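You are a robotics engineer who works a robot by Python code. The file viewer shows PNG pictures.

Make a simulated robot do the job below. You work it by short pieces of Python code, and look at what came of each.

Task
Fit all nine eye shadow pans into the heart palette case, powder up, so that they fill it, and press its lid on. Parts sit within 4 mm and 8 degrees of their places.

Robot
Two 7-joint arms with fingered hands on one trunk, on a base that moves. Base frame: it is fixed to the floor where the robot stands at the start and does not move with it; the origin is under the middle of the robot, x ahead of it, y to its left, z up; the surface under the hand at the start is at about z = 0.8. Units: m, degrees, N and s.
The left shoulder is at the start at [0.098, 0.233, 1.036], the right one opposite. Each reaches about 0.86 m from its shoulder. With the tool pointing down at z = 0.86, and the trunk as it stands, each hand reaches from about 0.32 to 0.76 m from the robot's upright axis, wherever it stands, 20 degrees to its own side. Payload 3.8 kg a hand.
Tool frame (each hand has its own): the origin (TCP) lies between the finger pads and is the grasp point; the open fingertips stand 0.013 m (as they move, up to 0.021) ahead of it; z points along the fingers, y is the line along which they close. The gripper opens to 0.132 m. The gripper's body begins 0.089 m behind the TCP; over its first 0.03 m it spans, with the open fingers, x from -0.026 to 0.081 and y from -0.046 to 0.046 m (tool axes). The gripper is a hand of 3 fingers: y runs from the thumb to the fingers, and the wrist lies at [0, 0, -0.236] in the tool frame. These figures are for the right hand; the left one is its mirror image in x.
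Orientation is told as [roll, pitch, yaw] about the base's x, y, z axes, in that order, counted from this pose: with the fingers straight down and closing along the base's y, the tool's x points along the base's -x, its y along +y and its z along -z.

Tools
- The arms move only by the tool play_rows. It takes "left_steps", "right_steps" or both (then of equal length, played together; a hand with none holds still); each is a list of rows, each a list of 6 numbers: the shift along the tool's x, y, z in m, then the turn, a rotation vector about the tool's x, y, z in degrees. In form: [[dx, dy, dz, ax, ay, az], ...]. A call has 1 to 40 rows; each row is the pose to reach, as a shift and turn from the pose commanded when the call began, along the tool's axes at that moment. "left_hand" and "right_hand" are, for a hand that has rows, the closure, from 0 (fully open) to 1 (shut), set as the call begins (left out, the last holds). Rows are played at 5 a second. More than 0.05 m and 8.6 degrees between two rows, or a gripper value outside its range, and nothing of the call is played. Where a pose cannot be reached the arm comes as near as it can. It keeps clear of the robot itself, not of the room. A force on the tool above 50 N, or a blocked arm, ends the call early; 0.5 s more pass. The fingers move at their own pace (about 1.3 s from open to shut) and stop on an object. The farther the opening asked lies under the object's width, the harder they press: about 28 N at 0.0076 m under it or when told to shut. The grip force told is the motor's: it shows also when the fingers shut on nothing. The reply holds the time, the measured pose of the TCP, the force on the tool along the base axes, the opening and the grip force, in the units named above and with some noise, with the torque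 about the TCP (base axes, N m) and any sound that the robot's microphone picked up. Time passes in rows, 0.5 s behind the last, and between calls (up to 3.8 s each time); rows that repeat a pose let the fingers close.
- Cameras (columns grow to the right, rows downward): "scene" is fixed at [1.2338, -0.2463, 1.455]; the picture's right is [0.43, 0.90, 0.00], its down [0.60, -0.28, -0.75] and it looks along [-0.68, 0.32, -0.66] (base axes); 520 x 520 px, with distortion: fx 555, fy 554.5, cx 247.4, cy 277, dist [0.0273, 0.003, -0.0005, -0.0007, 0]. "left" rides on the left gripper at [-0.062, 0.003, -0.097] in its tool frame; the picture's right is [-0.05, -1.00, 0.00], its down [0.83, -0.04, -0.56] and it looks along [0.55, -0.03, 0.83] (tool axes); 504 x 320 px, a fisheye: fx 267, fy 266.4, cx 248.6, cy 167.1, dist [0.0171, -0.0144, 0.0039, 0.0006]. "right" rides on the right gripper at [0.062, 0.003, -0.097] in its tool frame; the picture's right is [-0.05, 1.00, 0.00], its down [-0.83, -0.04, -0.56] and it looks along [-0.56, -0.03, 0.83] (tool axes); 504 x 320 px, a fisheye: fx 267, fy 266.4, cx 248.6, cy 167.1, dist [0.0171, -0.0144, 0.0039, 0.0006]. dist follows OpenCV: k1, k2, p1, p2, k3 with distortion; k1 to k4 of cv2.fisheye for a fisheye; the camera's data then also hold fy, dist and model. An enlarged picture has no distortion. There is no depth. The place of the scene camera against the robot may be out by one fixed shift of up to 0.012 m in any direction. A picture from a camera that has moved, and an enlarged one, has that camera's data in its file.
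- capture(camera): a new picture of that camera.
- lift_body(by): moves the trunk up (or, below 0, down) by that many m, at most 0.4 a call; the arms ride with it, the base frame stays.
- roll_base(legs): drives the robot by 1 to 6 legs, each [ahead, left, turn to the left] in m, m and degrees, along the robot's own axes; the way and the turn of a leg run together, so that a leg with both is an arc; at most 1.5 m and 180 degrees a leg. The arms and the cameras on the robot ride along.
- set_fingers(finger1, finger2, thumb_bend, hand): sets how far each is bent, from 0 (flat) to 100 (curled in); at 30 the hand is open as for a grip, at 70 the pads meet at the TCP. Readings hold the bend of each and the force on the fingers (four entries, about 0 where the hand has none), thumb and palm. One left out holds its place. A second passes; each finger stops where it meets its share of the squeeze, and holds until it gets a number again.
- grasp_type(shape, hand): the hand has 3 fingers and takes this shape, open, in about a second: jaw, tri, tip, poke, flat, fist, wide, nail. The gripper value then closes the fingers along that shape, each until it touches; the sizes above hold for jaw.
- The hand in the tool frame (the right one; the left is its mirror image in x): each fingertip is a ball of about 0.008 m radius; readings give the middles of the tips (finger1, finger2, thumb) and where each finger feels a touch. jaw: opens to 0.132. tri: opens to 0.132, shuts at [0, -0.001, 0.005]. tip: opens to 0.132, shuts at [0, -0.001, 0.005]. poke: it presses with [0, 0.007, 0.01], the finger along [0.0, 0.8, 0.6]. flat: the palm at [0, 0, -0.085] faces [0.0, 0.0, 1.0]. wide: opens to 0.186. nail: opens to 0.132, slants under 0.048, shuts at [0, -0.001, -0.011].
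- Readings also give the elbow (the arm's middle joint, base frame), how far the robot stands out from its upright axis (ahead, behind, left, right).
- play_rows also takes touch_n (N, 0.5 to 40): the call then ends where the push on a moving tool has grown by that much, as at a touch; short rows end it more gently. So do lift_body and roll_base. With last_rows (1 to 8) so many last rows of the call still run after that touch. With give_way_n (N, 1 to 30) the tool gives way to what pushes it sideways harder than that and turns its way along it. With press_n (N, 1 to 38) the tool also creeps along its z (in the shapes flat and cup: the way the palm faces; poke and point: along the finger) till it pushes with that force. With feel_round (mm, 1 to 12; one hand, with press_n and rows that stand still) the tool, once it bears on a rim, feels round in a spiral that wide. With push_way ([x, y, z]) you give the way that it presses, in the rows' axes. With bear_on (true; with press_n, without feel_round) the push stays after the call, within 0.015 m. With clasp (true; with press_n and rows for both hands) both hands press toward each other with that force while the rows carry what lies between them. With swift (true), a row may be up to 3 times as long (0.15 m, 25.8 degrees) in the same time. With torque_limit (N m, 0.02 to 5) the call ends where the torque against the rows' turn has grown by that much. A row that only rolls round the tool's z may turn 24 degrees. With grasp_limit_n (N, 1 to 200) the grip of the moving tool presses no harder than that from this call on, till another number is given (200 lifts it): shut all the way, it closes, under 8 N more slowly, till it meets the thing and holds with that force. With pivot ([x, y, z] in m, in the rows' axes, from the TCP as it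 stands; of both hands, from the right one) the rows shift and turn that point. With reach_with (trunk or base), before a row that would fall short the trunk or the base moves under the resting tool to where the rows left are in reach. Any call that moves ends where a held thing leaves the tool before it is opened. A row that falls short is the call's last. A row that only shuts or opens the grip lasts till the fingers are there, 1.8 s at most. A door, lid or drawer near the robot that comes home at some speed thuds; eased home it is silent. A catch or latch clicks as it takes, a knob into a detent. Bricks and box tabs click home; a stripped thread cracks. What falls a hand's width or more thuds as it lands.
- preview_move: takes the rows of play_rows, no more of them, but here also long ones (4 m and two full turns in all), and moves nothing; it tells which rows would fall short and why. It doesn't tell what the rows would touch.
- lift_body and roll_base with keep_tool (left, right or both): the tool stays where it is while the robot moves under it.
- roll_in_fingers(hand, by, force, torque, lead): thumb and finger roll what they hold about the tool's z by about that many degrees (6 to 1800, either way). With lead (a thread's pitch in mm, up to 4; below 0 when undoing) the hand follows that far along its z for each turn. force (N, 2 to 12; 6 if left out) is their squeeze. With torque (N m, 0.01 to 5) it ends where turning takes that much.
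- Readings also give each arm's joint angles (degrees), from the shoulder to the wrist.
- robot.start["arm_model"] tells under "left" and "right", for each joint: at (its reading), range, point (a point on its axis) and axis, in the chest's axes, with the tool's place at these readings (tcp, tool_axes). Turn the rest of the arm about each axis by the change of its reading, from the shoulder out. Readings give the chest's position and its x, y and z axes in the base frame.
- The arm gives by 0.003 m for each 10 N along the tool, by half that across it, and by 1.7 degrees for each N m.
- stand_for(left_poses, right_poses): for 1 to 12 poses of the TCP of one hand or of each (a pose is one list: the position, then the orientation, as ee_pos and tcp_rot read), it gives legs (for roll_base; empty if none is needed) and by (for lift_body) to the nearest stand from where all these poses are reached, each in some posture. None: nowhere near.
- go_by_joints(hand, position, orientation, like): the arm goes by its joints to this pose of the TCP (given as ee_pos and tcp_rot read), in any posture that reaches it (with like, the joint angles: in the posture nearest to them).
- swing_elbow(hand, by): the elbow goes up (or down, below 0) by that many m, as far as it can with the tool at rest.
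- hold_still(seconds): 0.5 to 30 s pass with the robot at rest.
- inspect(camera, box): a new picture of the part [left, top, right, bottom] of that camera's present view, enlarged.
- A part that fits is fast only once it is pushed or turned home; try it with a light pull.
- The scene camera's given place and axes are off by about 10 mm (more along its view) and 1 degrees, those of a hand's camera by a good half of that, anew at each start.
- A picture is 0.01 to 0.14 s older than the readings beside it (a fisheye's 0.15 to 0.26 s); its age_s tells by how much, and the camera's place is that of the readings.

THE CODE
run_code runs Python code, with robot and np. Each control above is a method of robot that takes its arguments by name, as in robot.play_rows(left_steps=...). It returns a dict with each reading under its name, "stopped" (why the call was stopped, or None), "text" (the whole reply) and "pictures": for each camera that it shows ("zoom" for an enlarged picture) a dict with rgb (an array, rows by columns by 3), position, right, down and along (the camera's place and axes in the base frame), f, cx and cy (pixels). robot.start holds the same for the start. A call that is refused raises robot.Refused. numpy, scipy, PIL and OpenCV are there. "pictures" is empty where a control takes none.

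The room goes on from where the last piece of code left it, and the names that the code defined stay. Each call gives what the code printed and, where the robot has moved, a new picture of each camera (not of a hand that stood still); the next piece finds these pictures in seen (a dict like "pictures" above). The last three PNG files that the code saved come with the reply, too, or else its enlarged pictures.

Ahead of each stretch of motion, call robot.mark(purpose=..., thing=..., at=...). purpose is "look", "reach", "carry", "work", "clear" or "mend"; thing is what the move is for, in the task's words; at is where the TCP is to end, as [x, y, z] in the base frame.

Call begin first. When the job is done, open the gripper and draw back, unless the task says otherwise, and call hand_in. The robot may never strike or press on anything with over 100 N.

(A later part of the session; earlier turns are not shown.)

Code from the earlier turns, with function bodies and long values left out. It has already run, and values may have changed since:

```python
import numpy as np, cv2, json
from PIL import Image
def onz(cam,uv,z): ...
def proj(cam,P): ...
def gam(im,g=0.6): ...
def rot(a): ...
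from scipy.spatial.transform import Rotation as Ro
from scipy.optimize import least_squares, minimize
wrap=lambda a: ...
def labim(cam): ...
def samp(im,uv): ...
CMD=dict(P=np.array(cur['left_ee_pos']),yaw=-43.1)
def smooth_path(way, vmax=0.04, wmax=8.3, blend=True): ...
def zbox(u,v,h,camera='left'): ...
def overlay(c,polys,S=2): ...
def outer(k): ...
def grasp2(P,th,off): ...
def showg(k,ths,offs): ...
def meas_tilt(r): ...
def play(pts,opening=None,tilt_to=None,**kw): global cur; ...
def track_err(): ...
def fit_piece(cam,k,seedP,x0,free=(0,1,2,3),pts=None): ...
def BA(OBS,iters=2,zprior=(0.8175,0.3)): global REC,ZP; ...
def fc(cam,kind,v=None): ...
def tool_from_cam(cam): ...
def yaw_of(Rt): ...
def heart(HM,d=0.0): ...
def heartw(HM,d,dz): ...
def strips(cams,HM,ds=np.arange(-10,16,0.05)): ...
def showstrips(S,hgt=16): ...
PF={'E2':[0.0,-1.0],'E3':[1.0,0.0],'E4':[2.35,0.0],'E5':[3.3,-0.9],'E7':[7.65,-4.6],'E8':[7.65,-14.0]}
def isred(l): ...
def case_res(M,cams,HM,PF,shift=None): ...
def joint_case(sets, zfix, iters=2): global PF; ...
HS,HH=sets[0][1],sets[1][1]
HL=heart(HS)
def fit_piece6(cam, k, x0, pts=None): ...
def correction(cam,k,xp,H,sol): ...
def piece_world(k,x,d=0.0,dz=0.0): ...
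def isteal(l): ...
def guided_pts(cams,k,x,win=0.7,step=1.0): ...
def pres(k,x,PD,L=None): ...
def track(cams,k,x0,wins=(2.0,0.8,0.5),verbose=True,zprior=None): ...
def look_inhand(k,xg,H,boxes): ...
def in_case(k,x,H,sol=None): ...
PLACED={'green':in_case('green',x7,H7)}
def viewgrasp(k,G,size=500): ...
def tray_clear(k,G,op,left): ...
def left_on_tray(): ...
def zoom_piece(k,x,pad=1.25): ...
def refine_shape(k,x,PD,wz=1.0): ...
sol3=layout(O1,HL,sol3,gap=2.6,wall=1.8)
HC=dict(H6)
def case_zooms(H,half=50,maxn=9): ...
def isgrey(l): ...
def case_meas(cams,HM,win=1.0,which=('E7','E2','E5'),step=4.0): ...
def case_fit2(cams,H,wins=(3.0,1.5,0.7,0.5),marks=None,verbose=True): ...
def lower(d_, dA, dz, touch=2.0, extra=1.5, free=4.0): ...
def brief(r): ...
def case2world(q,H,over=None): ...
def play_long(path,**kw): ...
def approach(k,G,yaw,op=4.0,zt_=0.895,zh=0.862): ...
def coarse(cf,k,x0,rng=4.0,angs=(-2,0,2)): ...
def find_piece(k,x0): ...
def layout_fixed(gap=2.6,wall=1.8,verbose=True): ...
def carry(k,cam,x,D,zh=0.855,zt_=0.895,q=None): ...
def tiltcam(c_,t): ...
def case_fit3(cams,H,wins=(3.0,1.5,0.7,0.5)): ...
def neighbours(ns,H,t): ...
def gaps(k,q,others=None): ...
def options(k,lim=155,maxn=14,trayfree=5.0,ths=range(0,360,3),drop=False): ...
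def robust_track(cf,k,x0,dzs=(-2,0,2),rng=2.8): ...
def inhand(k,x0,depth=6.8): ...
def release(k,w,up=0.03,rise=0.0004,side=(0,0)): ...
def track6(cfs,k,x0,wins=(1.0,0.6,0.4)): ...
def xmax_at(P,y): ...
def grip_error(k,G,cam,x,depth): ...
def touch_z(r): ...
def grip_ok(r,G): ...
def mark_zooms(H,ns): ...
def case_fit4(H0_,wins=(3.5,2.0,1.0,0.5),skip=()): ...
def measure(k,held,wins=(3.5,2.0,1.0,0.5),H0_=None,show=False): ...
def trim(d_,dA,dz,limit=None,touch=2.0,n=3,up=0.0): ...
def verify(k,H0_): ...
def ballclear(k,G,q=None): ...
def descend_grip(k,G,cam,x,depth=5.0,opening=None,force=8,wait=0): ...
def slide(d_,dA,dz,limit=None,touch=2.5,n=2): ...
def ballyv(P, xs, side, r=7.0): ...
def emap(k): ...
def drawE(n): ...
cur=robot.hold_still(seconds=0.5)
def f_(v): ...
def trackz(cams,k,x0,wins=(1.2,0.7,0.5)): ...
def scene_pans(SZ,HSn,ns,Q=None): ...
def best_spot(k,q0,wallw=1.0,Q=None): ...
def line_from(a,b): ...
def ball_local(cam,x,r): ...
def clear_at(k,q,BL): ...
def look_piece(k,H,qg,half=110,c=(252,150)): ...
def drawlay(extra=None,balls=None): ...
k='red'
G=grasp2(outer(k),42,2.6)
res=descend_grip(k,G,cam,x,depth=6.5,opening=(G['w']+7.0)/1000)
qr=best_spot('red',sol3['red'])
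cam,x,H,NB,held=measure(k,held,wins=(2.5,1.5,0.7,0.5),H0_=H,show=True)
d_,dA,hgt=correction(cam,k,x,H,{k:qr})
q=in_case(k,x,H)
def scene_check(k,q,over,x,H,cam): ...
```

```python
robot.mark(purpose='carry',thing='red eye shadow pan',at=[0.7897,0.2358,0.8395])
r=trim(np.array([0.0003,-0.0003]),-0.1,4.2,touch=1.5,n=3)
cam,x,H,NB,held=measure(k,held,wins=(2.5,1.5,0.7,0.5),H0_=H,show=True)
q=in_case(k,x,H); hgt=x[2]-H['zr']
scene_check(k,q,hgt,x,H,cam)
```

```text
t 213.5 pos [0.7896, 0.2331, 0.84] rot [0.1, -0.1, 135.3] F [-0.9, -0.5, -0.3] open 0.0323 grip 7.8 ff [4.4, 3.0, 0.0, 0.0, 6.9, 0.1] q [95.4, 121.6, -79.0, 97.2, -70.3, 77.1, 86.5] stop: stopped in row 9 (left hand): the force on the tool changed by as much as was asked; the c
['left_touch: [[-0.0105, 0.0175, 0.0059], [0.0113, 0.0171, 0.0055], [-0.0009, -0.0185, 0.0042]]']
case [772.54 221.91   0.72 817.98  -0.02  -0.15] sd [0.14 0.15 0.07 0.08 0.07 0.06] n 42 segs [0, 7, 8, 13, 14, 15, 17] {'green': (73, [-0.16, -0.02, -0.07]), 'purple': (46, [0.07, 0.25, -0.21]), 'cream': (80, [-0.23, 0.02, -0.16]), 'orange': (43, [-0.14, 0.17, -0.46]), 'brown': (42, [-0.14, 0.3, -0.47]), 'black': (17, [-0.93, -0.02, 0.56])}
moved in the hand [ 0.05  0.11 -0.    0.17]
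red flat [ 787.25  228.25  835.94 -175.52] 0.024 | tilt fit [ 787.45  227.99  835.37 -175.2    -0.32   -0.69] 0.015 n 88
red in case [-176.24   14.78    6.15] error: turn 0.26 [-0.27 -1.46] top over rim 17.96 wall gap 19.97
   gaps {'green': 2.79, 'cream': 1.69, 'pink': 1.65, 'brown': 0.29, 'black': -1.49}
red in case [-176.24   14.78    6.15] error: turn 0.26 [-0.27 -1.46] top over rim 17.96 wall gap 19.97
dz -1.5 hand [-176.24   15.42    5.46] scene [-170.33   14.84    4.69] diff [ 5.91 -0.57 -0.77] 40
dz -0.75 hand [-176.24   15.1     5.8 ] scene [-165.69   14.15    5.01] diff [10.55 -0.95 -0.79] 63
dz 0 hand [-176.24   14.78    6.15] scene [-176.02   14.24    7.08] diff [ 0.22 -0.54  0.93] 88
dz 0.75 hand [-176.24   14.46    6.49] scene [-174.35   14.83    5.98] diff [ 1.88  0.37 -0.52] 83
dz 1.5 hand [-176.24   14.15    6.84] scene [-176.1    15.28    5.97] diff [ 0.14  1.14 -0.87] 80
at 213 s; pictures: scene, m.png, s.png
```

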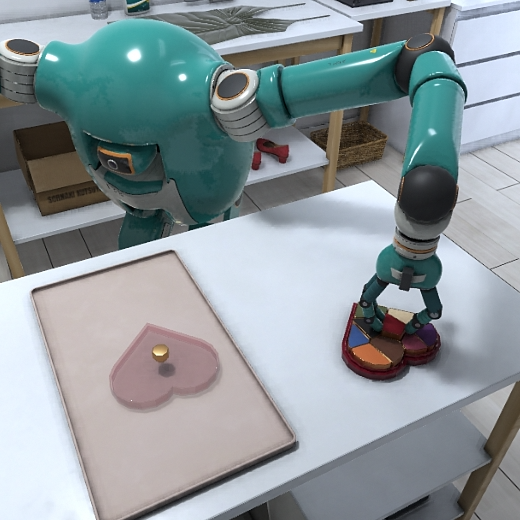

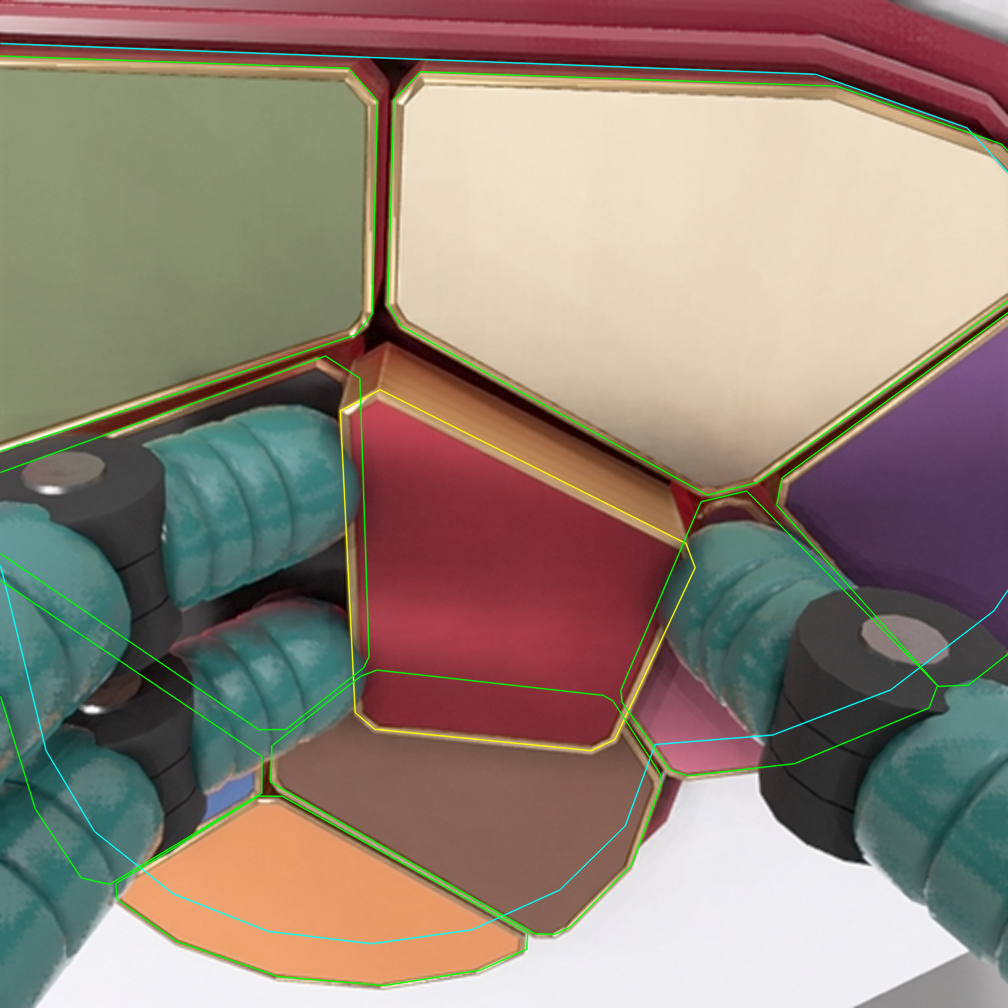

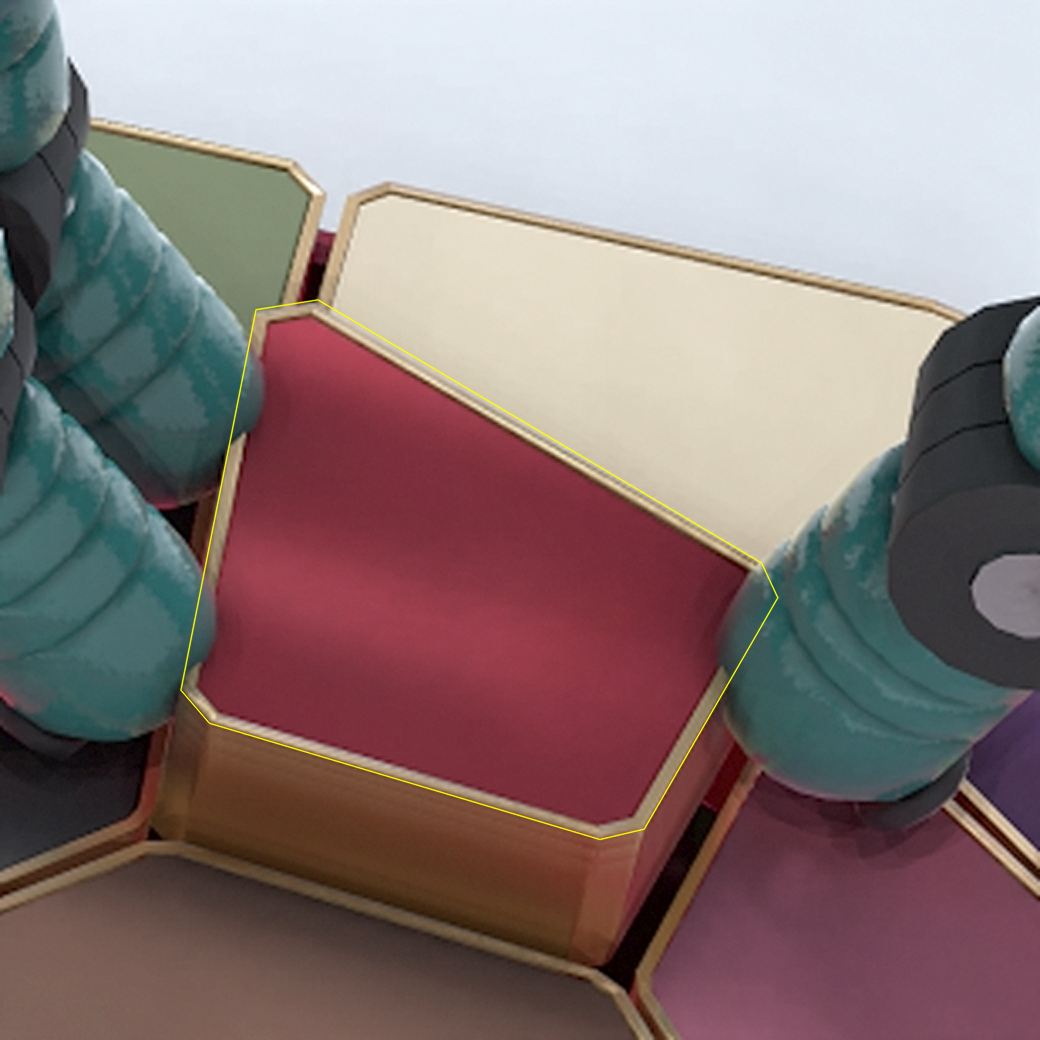

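```python
p=CMD['P'].copy(); yw=CMD['yaw']; p1=p+[0.0003,0.0006,-0.0009]
r=play([np.r_[p+(p1-p)*0.6,yw],np.r_[p1,yw],np.r_[p1,yw]],touch_n=2.5)
print(r['left_touch'])
r=release(k,0.041,up=0.03,rise=0.0)
q,NB,Hv,ov=verify(k,dict(H,zr=818))
```

```text
t 214.2 pos [0.7899, 0.2336, 0.8398] rot [0.1, -0.1, 135.3] F [0.1, -1.3, 1.8] open 0.0323 grip 7.6 ff [6.2, 3.2, 0.0, 0.0, 6.9, 0.0] q [95.4, 121.6, -79.1, 97.0, -70.2, 77.0, 86.2] stop: None
[[-0.0108, 0.02, 0.0095], [0.0105, 0.0167, 0.0042], [-0.0009, -0.0183, 0.0039]]
t 216.8 pos [0.7895, 0.2342, 0.8688] rot [0.0, -0.1, 135.3] F [-0.7, 0.4, -0.1] open 0.0431 grip 0.0 ff [0.0, 0.1, 0.0, 0.0, 0.0, 0.0] q [96.2, 122.4, -75.2, 96.0, -69.7, 82.0, 86.1] stop: None
case [772.39 221.67   0.69 819.5   -0.24  -0.22] sd [0.15 0.14 0.05 0.07 0.05 0.05] n 67 segs [0, 7, 8, 13, 14, 15, 17] {'green': (73, [-0.1, 0.08, 0.01]), 'purple': (56, [-0.21, 0.02, -0.11]), 'cream': (80, [-0.17, 0.01, -0.11]), 'pink': (37, [-0.09, 0.27, -0.31]), 'orange': (49, [-0.34, 0.01, -0.39]), 'brown': (65, [-0.14, 0.28, -0.28]), 'black': (53, [0.25, -0.28, -0.53])}
red flat [786.97 229.74 826.69 183.8 ] | tilt fit [786.99 229.73 826.66 183.79  -0.16   0.06] inliers 112 of 115
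red in case [-176.89   14.68    7.9 ] error: turn -0.39 [-0.38  0.29] top over rim 7.19 wall gap 20.35
   gaps {'green': 2.22, 'cream': 0.24, 'pink': 0.78, 'brown': 1.64, 'black': 0.9}
   corner heights [7.2 7.1 7.1 7.1 7.1 7.2 7.2 7.2]
at 217 s; pictures: scene, left, m.png
```

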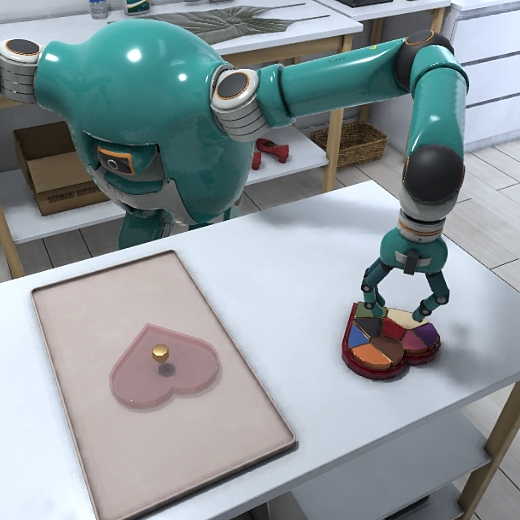

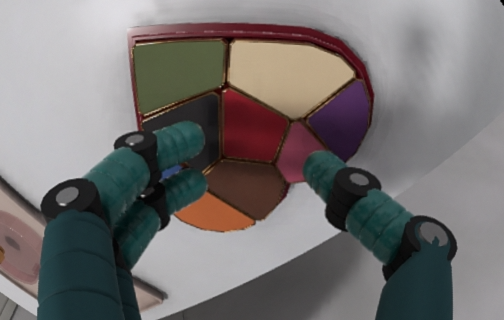

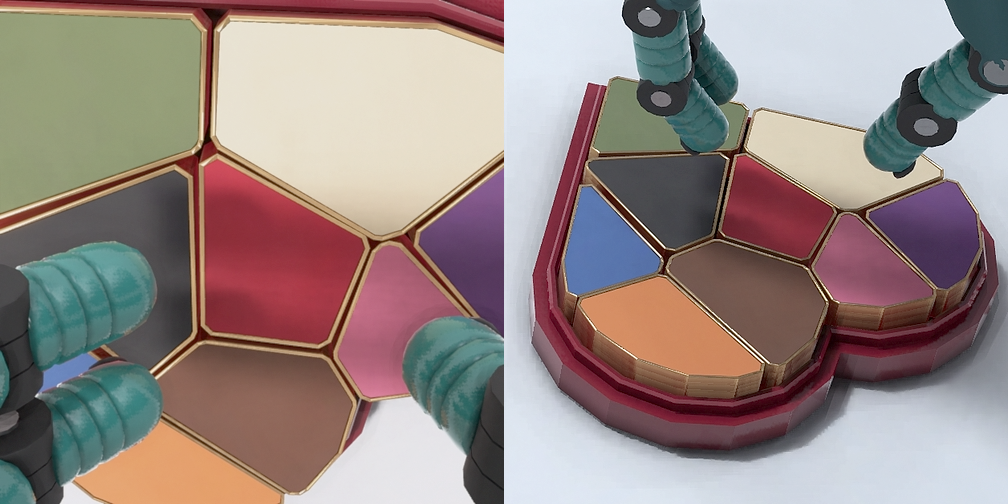

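```python
PLACED['red']=q
for n in NB: PLACED[n]=0.5*(PLACED[n]+NB[n])
ZL=zbox(165,366,62,'scene'); ZK=zbox(162,358,22,'scene')
def big(a,s=2): return cv2.resize(a,None,fx=s,fy=s,interpolation=cv2.INTER_CUBIC)
def stretch(a,lo=1,hi=99.5):
    a=a.astype(float); l=np.percentile(a,lo,axis=(0,1)); h=np.percentile(a,hi,axis=(0,1)); return np.clip((a-l)/(h-l)*255,0,255).astype(np.uint8)
Image.fromarray(big(stretch(ZL['rgb']))).save('l1.png'); Image.fromarray(big(ZK['rgb'])).save('l2.png')
print(PF); print(HL.round(1))
```

```text
{'E2': [0, np.float64(-1.3350617669169327)], 'E3': [1.0, 0.0], 'E4': [np.float64(2.35), 0], 'E5': [np.float64(3.3750170043404046), -0.9], 'E7': [np.float64(7.718740754271218), np.float64(-5.424173324448653)], 'E8': [np.float64(7.718740754271218), np.float64(-4.916082915621883)]}
[[-60.7   0. ]
 [  2.9 -64.3]
 [ 17.2 -72.7]
 [ 33.9 -75.1]
 [ 50.1 -70.9]
 [ 63.6 -60.8]
 [ 72.3 -46.4]
 [ 74.7 -29.7]
 [ 70.5 -13.2]
 [ 60.7   0. ]
 [ 70.5  13.2]
 [ 74.7  29.7]
 [ 72.3  46.4]
 [ 63.6  60.8]
 [ 50.1  70.9]
 [ 33.9  75.1]
 [ 17.2  72.7]
 [  2.9  64.3]]
at 217 s; pictures: l1.png, l2.png
```

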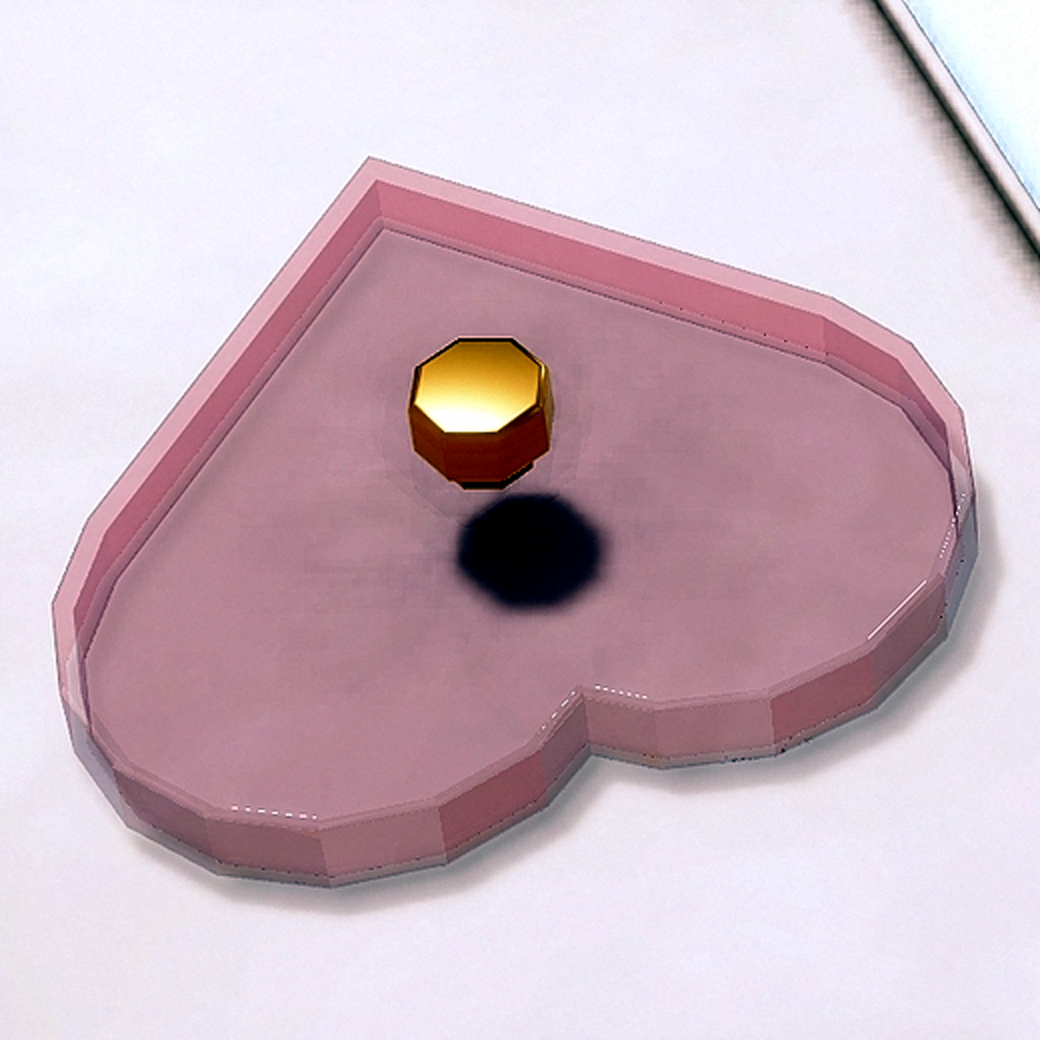

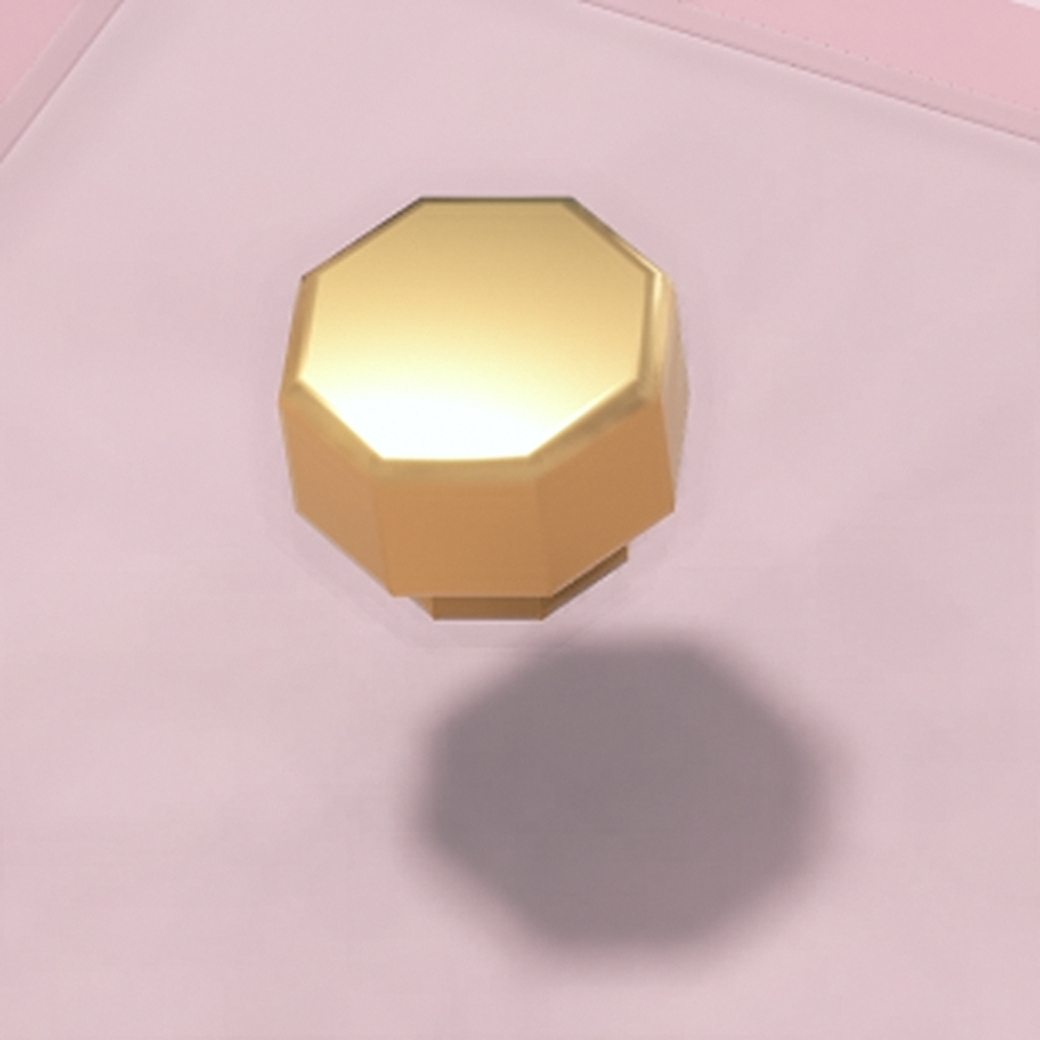

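```python
cL=fc(ZL,'scene'); cK=fc(ZK,'scene')
def px(p): return (np.array(p,float)+0.5)/2-0.5
top={0:(369,156),1:(87,520),2:(52,604),17:(835,298),16:(913,343),15:(963,408)}
bot={3:(74,761),4:(127,828),5:(218,874),6:(329,887),7:(445,864),8:(549,806),9:(591,754),10:(664,768),11:(778,755),12:(877,710),13:(946,641),14:(977,553)}
def lidw(v,d,z): return heartw(dict(HS,x=v[0],y=v[1],a=v[2],zr=0),d,z)
def res(v,zb=None):
    zb=v[5] if zb is None else zb
    T=proj(cL,lidw(v,v[3],zb+v[4])); B=proj(cL,lidw(v,v[3],zb))
    return np.concatenate([T[i]-px(p_) for i,p_ in top.items()]+[B[i]-px(p_) for i,p_ in bot.items()])
so=least_squares(res,[690,-110,-2,7.7,14,804]); print(so.x.round(2),np.abs(so.fun).mean().round(2),np.abs(so.fun).max().round(2))
for zb in (801,803,805):
    s2=least_squares(lambda v:res(v,zb),[690,-110,-2,7.7,14]); print(zb,s2.x.round(2),np.abs(s2.fun).mean().round(2))
vL=least_squares(lambda v:res(v,803.5),[690,-110,-2,7.7,14]).x
im=overlay(dict(cL,rgb=stretch(cL['rgb'])),[(lidw(vL,vL[3],803.5+vL[4]),(255,255,0)),(lidw(vL,vL[3],803.5),(0,255,0)),(lidw(vL,3.9,803.5),(0,0,255))],2)
Image.fromarray(im).save('l1.png')
# knob
kt=[(421,200),(570,200),(654,273),(637,379),(528,456),(383,459),(299,379),(319,273)]
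kb=[(690,397),(674,512),(551,596),(395,596),(298,511)]
for z in (840,845,850):
    P=onz(cK,np.array([px(p_) for p_ in kt]),z/1000)[:,:2]*1000; c=P.mean(0); rr=np.linalg.norm(P-c,axis=1); an=np.degrees(np.arctan2(*(P-c).T[::-1]))
    print(z,c.round(1),'in lid frame',(rot(vL[2]).T@(c-vL[:2])).round(2),rr.round(1),(an%45).round(1))
```

```text
[ 677.33 -115.5    -2.72    6.27   17.02  808.07] 0.65 3.49
801 [ 671.29 -114.15   -2.72    7.12   16.83] 0.79
803 [ 673.   -114.53   -2.72    6.88   16.88] 0.74
805 [ 674.71 -114.91   -2.72    6.64   16.94] 0.7
840 [ 685.6 -115.3] in lid frame [12.22 -0.05] [11.7 11.6 11.5 11.4 11.6 11.8 11.4 11.3] [43.6 40.9 42.4 42.1 42.1 42.1 41.9 41.2]
845 [ 690.1 -116.3] in lid frame [16.76 -0.84] [11.6 11.5 11.4 11.3 11.5 11.7 11.3 11.3] [43.6 40.9 42.4 42.1 42.1 42.1 41.9 41.2]
850 [ 694.6 -117.3] in lid frame [21.29 -1.62] [11.5 11.4 11.4 11.2 11.4 11.6 11.2 11.2] [43.6 40.9 42.4 42.1 42.1 42.1 41.9 41.2]
at 217 s; pictures: l1.png
```

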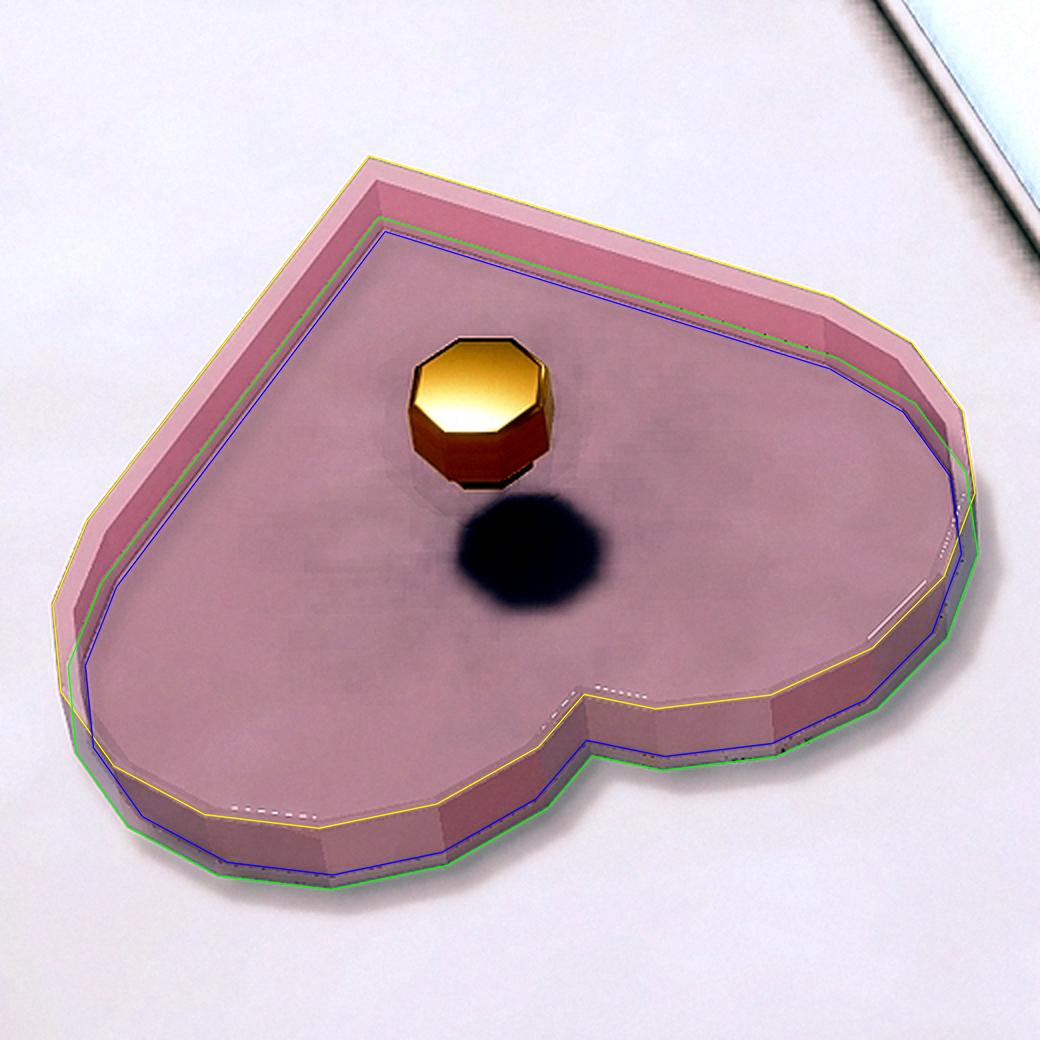

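```python
HCv=dict(Hv)
yaw=109.8; yv=np.array([-np.sin(np.radians(yaw)),np.cos(np.radians(yaw))])
KN=np.array([0.6885,-0.1148]); p=KN-yv*0.0015; p0=CMD['P'].copy(); y0=CMD['yaw']
robot.mark(purpose='reach',thing='lid of the palette case',at=[float(p[0]),float(p[1]),0.840])
u=(p-p0[:2]); u/=np.linalg.norm(u)
way=[(p0,y0),(np.r_[p0[:2]+u*0.06,0.888],y0-4),(np.r_[p-u*0.04,0.888],yaw+3),(np.r_[p,0.872],yaw)]
path=smooth_path(way,vmax=0.04,wmax=8.5); path+=[path[-1]]*3; print(len(path),'rows')
r=play_long(path,opening=0.035,tilt_to=[0,0])
ZA=zbox(252,160,160); ZB=zbox(252,125,50)
Image.fromarray(big(stretch(ZA['rgb']))).save('l1.png'); Image.fromarray(big(ZB['rgb'])).save('l2.png')
```

```text
15 rows
t 219.9 pos [0.689, -0.1128, 0.8745] rot [-0.2, 0.0, 109.9] F [-0.3, -0.2, -0.5] open 0.0362 grip 0.0 ff [0.1, 0.0, 0.0, 0.0, 0.0, 0.0] q [110.3, 73.5, -64.9, 94.6, -83.4, 97.1, 110.5] stop: None
at 220 s; pictures: scene, left, l1.png, l2.png
```

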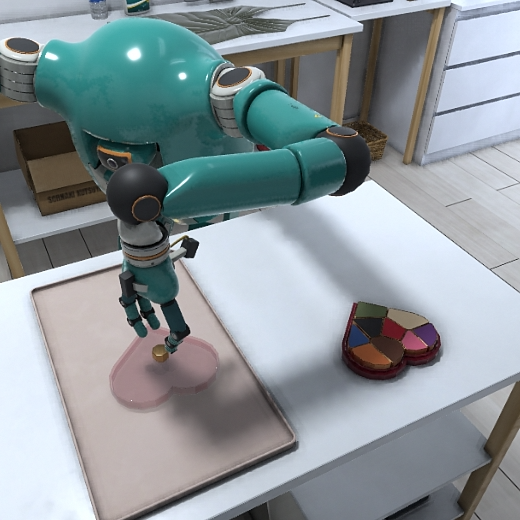

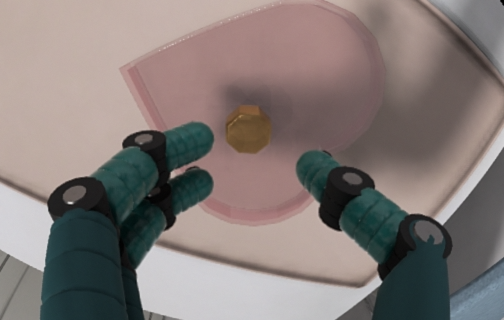

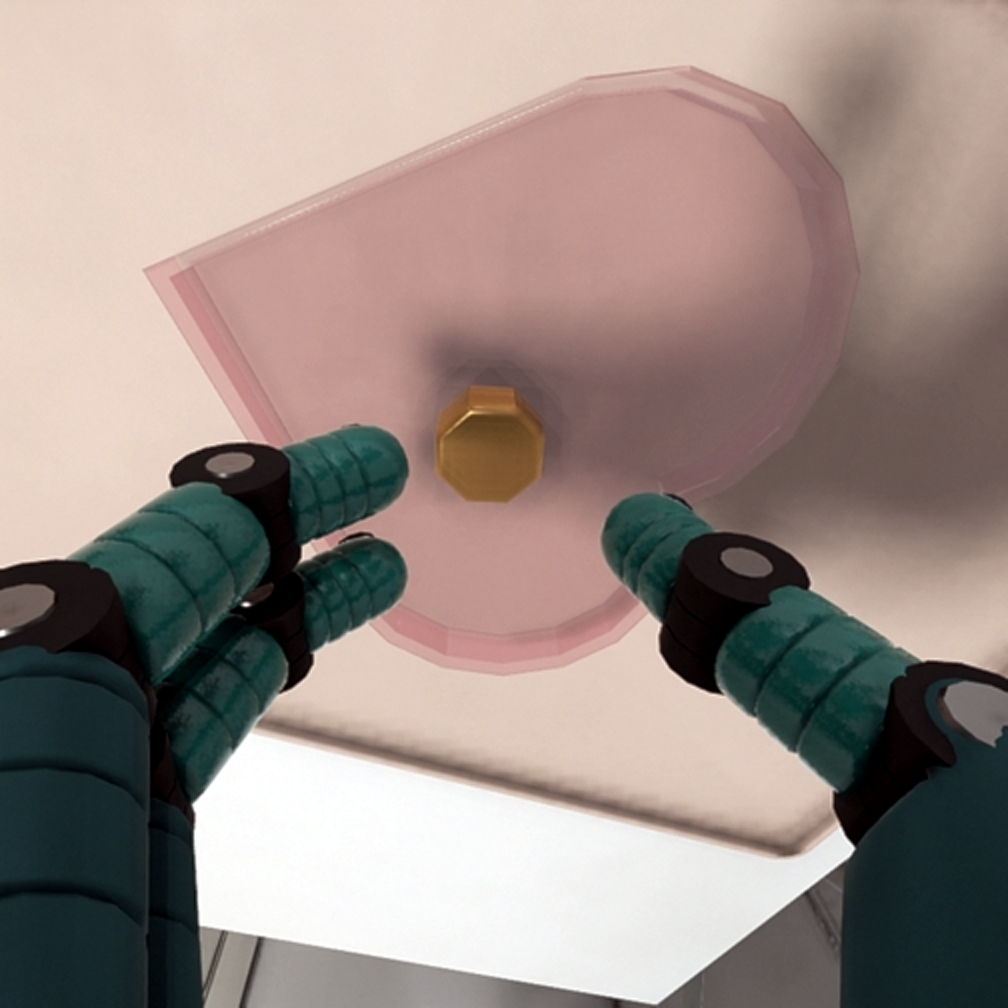

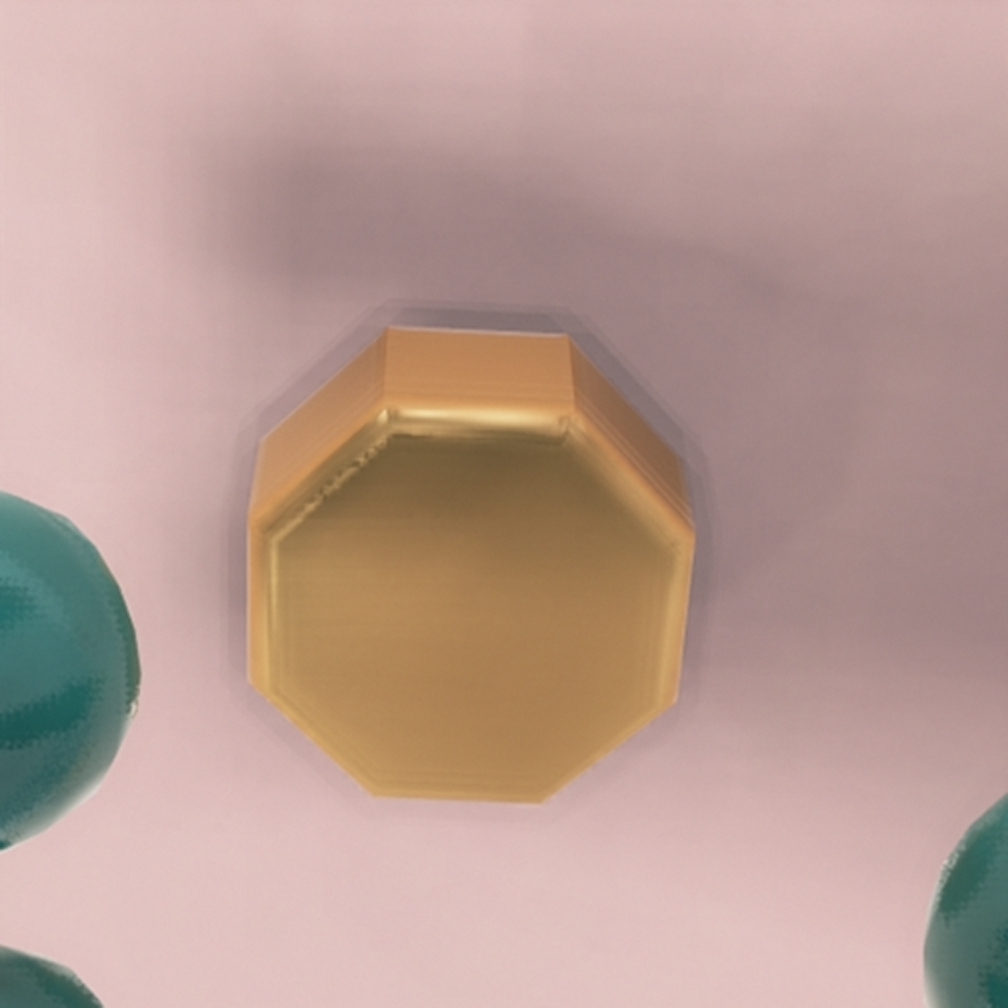

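```python
def lidR(v): return (Ro.from_rotvec(np.radians([v[4],v[5],0]))*Ro.from_euler('z',v[3],degrees=True)).as_matrix()
def l2w(v,P): return (np.asarray(P,float)@lidR(v).T+v[:3])/1000      # v: x,y,z(bottom),a,tx,ty
def lring(d,z): P=heart(HS,d); return np.c_[P,np.full(len(P),z)]
def sil_pts(cams,v,d,h,win=1.5,step=3.0,thr=2.0,sel=None,rings=None):
    out=[]; ds=np.arange(-win-0.5,win+0.5,0.05)
    for ci,c_ in enumerate(cams):
        lab=labim(c_); Hh,Ww=lab.shape[:2]; Cl=(np.array(c_['position'])*1000-v[:3])@lidR(v)
        P=heart(HS,d)
        for i in range(len(P)):
            if sel is not None and i not in sel: continue
            a,b=P[i],P[(i+1)%len(P)]; L=np.linalg.norm(b-a); e=(b-a)/L; n=np.array([e[1],-e[0]])
            face=(Cl[:2]-a)@n
            ring=0 if face>0 else 1
            if rings is not None and ring not in rings: continue
            z=h*ring
            for t_ in np.linspace(2,L-2,max(2,int(L/step))):
                X=(a+e*t_)[None,None]+np.linspace(-1,1,5)[:,None,None]*e+ds[None,:,None]*n
                uv=proj(c_,l2w(v,np.c_[X.reshape(-1,2),np.full(X.size//2,z)])).reshape(5,-1,2)
                if uv.min()<2 or uv[...,0].max()>Ww-3 or uv[...,1].max()>Hh-3: continue
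                S=samp(lab,uv).mean(0)
                if isteal(S).any() or S[:,0].min()<25: continue
                k_=8; D=np.linalg.norm((S[k_:]-S[:-k_])*[0.6,1.3,1],axis=1)
                pk=[j for j in range(1,len(D)-1) if D[j]>=D[j-1] and D[j]>D[j+1] and D[j]>max(thr,0.55*D.max())]
                if not pk: continue
                j=pk[-1]; lo,hi=max(0,j-4),min(len(D),j+5); w=np.maximum(D[lo:hi]-0.6*D[j],0); tt=(w*(ds[lo:hi]+0.025*k_)).sum()/w.sum()
                Pw=l2w(v,[np.r_[a+e*t_+n*tt,z]])[0]
                out.append((ci,i,ring,np.array(c_['position']),Pw-c_['position']))
    return out
def sil_res(M,v,d,h):
    P=heart(HS,d); R=lidR(v); E=np.roll(P,-1,0)-P; E/=np.linalg.norm(E,axis=1)[:,None]; N=np.c_[E[:,1],-E[:,0]]
    I=np.array([m[1] for m in M]); Z=np.array([m[2]*h for m in M]); C=(np.array([m[3] for m in M])*1000-v[:3])@R; Dr=np.array([m[4] for m in M])@R
    X=C+Dr*((Z-C[:,2])/Dr[:,2])[:,None]
    return ((X[:,:2]-P[I])*N[I]).sum(1)
def same_pose(cs):
    return cs
def hand_set(boxes):
    cs=[fc(zbox(*b),'left') for b in boxes]
    return cs
BOX=[(165,75,60),(270,55,55),(345,75,60),(250,195,55)]
cs=hand_set(BOX); print([np.round(np.array(c_['position'])*1000,2) for c_ in cs])
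cB=fc(ZB,'left'); print(np.round(np.array(cB['position'])*1000,2))
v=np.array([675.9,-113.9,805.,-2.72,0,0]); d,h=6.8,16.9
for win in (3.5,1.5,0.8):
    M=sil_pts(cs,v,d,h,win)
    so=least_squares(lambda p_:sil_res(M,np.r_[p_,0,0],d,h),v[:4],loss='soft_l1',f_scale=0.15); v[:4]=so.x
    print(win,len(M),v.round(2),np.median(np.abs(so.fun)).round(3))
def show_lid(c_,v,s=2,extra=[],M=None,ci=None):
    im=overlay(dict(c_,rgb=stretch(c_['rgb'])),[(l2w(v,lring(d,0)),(0,255,0)),(l2w(v,lring(d,h)),(255,255,0))]+extra,s)
    if M:
        for m in M:
            uv=(proj(c_,m[3]+m[4])[0]+0.5)*s-0.5
            if np.abs(uv).max()<5000: cv2.circle(im,(int(uv[0]),int(uv[1])),2,(0,0,255),-1)
    return im
Image.fromarray(show_lid(fc(ZA,'left'),v,2,M=M)).save('l1.png')
rr=sil_res(M,v,d,h); print({(i,g):round(float(np.median([x_ for x_,m in zip(rr,M) if m[1]==i and m[2]==g])),2) for i,g in sorted({(m[1],m[2]) for m in M})})
```

```text
[array([662.31, -57.87, 963.14]), array([662.31, -57.87, 963.14]), array([662.31, -57.87, 963.14]), array([662.31, -57.87, 963.14])]
[662.31 -57.87 963.14]
3.5 97 [ 674.38 -114.4   803.57   -2.82    0.      0.  ] 0.016
1.5 102 [ 674.38 -114.4   803.58   -2.84    0.      0.  ] 0.018
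0.8 105 [ 674.38 -114.4   803.58   -2.84    0.      0.  ] 0.016
{(0, 1): 0.02, (1, 1): -0.0, (2, 1): -0.02, (3, 1): -0.03, (4, 1): 0.01, (5, 1): -0.01, (10, 1): 0.08, (11, 1): 0.04, (12, 1): -0.07, (13, 1): 0.01, (14, 1): 0.03, (15, 1): -0.01, (17, 1): -0.0}
at 220 s; pictures: l1.png
```

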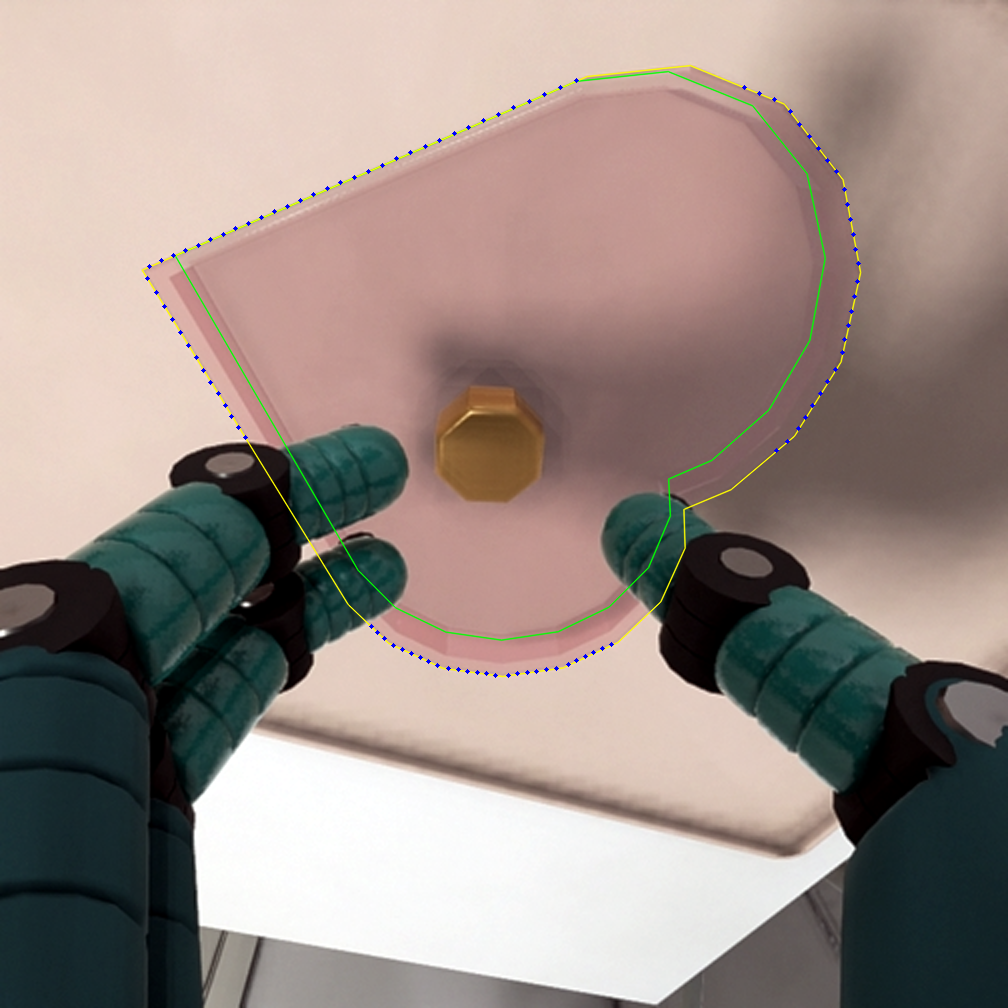

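```python
so=least_squares(lambda p_:sil_res(M,np.r_[p_[:6]],p_[6],h),np.r_[v,d],loss='soft_l1',f_scale=0.1); print('free',so.x.round(2),np.median(np.abs(so.fun)).round(3))
vs=np.array([vL[0],vL[1],803.5,vL[2],0,0])
for win in (1.5,0.8):
    Ms=sil_pts([cL],vs,d,h,win); so=least_squares(lambda p_:sil_res(Ms,np.r_[p_[:4],0,0],d,p_[4]),np.r_[vs[:4],h],loss='soft_l1',f_scale=0.1); vs[:4]=so.x[:4]
    print('scene',len(Ms),so.x.round(2),np.median(np.abs(so.fun)).round(3))
def octa(kx,ky,r,z): a=np.radians(np.arange(8)*45.); return np.c_[kx+r*np.cos(a),ky+r*np.sin(a),np.full(8,z)]
obs=[(cB,v,'top',[(386,408),(574,415),(695,537),(677,700),(543,803),(372,796),(249,680),(250,525)]),
     (cB,v,'bot',[(261,440),(389,327),(568,334),(680,455)]),
     (cK,vs,'top',[(279,402),(372,482),(536,478),(657,395),(673,285)]),
     (cK,vs,'bot',[(690,397),(674,512),(551,596),(395,596),(298,511)]),
     (cK,vs,'stem',[(433,619),(543,619),(627,560)]),(cK,vs,'face',kt)]
def kres(p_):
    kx,ky,r,zt,zb_,rs,zf,rf=p_; out=[]
    for c_,vv,kind,pts in obs:
        O={'top':octa(kx,ky,r,zt),'bot':octa(kx,ky,r,zb_),'stem':octa(kx,ky,rs,h+0.6),'face':octa(kx,ky,rf,zf)}[kind]; U=proj(c_,l2w(vv,O))
        for q_ in pts:
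            e=U-px(q_); out.append(e[np.argmin(np.linalg.norm(e,axis=1))])
    return np.concatenate(out)
so=least_squares(kres,[12.2,0,12.7,35.5,26,9,36.5,11.6],loss='soft_l1'); KP=so.x; print('knob',KP.round(2),np.abs(so.fun).mean().round(2))
Pt,Rt=tool_from_cam(ZB); kw_=l2w(v,[[KP[0],KP[1],KP[6]]])[0]; print('knob top',kw_.round(4),'TCP',Pt.round(4),'yaw',yaw_of(Rt), 'in tool',((kw_-Pt)@Rt*1000).round(2))
print(cur['left_fingertips'])
```

```text
free [ 674.58 -114.59  803.08   -2.85   -0.07    0.13    7.08] 0.013
scene 156 [ 674.87 -115.11  805.68   -2.76   16.35] 0.037
scene 156 [ 674.88 -115.11  805.7    -2.76   16.34] 0.039
knob [11.88  0.03 12.74 34.7  23.78  8.93 35.61 11.54] 0.94
knob top [ 0.6863 -0.115   0.8392] TCP [ 0.6883 -0.1136  0.8751] yaw -250.31727387783442 in tool [ 0.64  2.53 35.89]
[[-0.0119, 0.0244, 0.0054], [0.0124, 0.0272, 0.0052], [0.0001, -0.0265, 0.0041]]
at 220 s; pictures: none, as the robot has not moved
```

```python
def lid_fit(v,boxes,wins=(2.5,1.0,0.6),tilt=False,sel=None):
    cams=[zbox(*b) for b in boxes]; cs=[fc(c_,'left') for c_ in cams]; v=np.array(v,float)
    for win in wins:
        M=sil_pts(cs,v,d,h,win,sel=sel)
        so=least_squares(lambda p_:sil_res(M,np.r_[p_,v[4:]],d,h),v[:4],loss='soft_l1',f_scale=0.1); v[:4]=so.x
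        so=least_squares(lambda p_:sil_res(M,np.r_[p_,v[4:]],d,h),v[:4],loss='cauchy',f_scale=0.08); v[:4]=so.x
    s6=least_squares(lambda p_:sil_res(M,p_,d,h),v,loss='cauchy',f_scale=0.08)
    print('lid',v.round(2),'med %.3f'%np.median(np.abs(so.fun)),'n',len(M),'inl',(np.abs(so.fun)<0.15).sum(),'| tilt fit',s6.x.round(2),'%.3f'%np.median(np.abs(s6.fun)),'segs',sorted({m[1] for m in M}))
    return (s6.x if tilt else v),M,cams[0]
def knob_err(v,cam,depth=0.0):
    Pt,Rt=tool_from_cam(cam); kw_=l2w(v,[[KP[0],KP[1],KP[6]]])[0]; yw=yaw_of(Rt)
    yv=np.array([-np.sin(np.radians(yw)),np.cos(np.radians(yw))])
    e=np.r_[kw_[:2]-yv*0.0019-Pt[:2],kw_[2]+depth/1000-Pt[2]]; dA=wrap(v[3]+112.5-yw); print('to go',(e*1000).round(2),'turn %.2f'%dA); return e,dA
e,dA=knob_err(v,ZB,0.8)
p=CMD['P']+e; yw=CMD['yaw']+dA
path=smooth_path([(CMD['P'],CMD['yaw']),(p+[0,0,0.018],yw),(p,yw)],vmax=0.012)
r=play(path+[path[-1]]*2)
BOX2=[(130,65,65),(250,45,45),(365,70,65),(250,215,55)]
v2,M,cam=lid_fit(v,BOX2,wins=(3.5,1.5,0.7)); e,dA=knob_err(v2,cam,0.0)
ZA=zbox(252,160,160); Image.fromarray(show_lid(fc(ZA,'left'),v2,2,M=M)).save('l1.png')
```

```text
to go [ -0.29  -0.77 -35.1 ] turn -0.02
t 221.6 pos [0.6905, -0.1165, 0.8373] rot [-0.2, 0.0, 109.9] F [-0.6, 1.3, 0.2] open 0.0362 grip 0.0 ff [0.0, 0.0, 0.0, 0.0, 0.0, 0.1] q [106.8, 72.9, -65.9, 95.2, -85.8, 93.3, 110.5] stop: None
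lid [ 674.02 -114.49  803.94   -2.81    0.      0.  ] med 0.031 n 91 inl 74 | tilt fit [ 674.12 -114.46  803.69   -2.78   -0.14   -0.16] 0.019 segs [0, 2, 3, 4, 5, 11, 12, 13, 14, 15, 16, 17]
to go [-1.93  0.42 -0.19] turn -0.07
at 222 s; pictures: scene, left, l1.png
```

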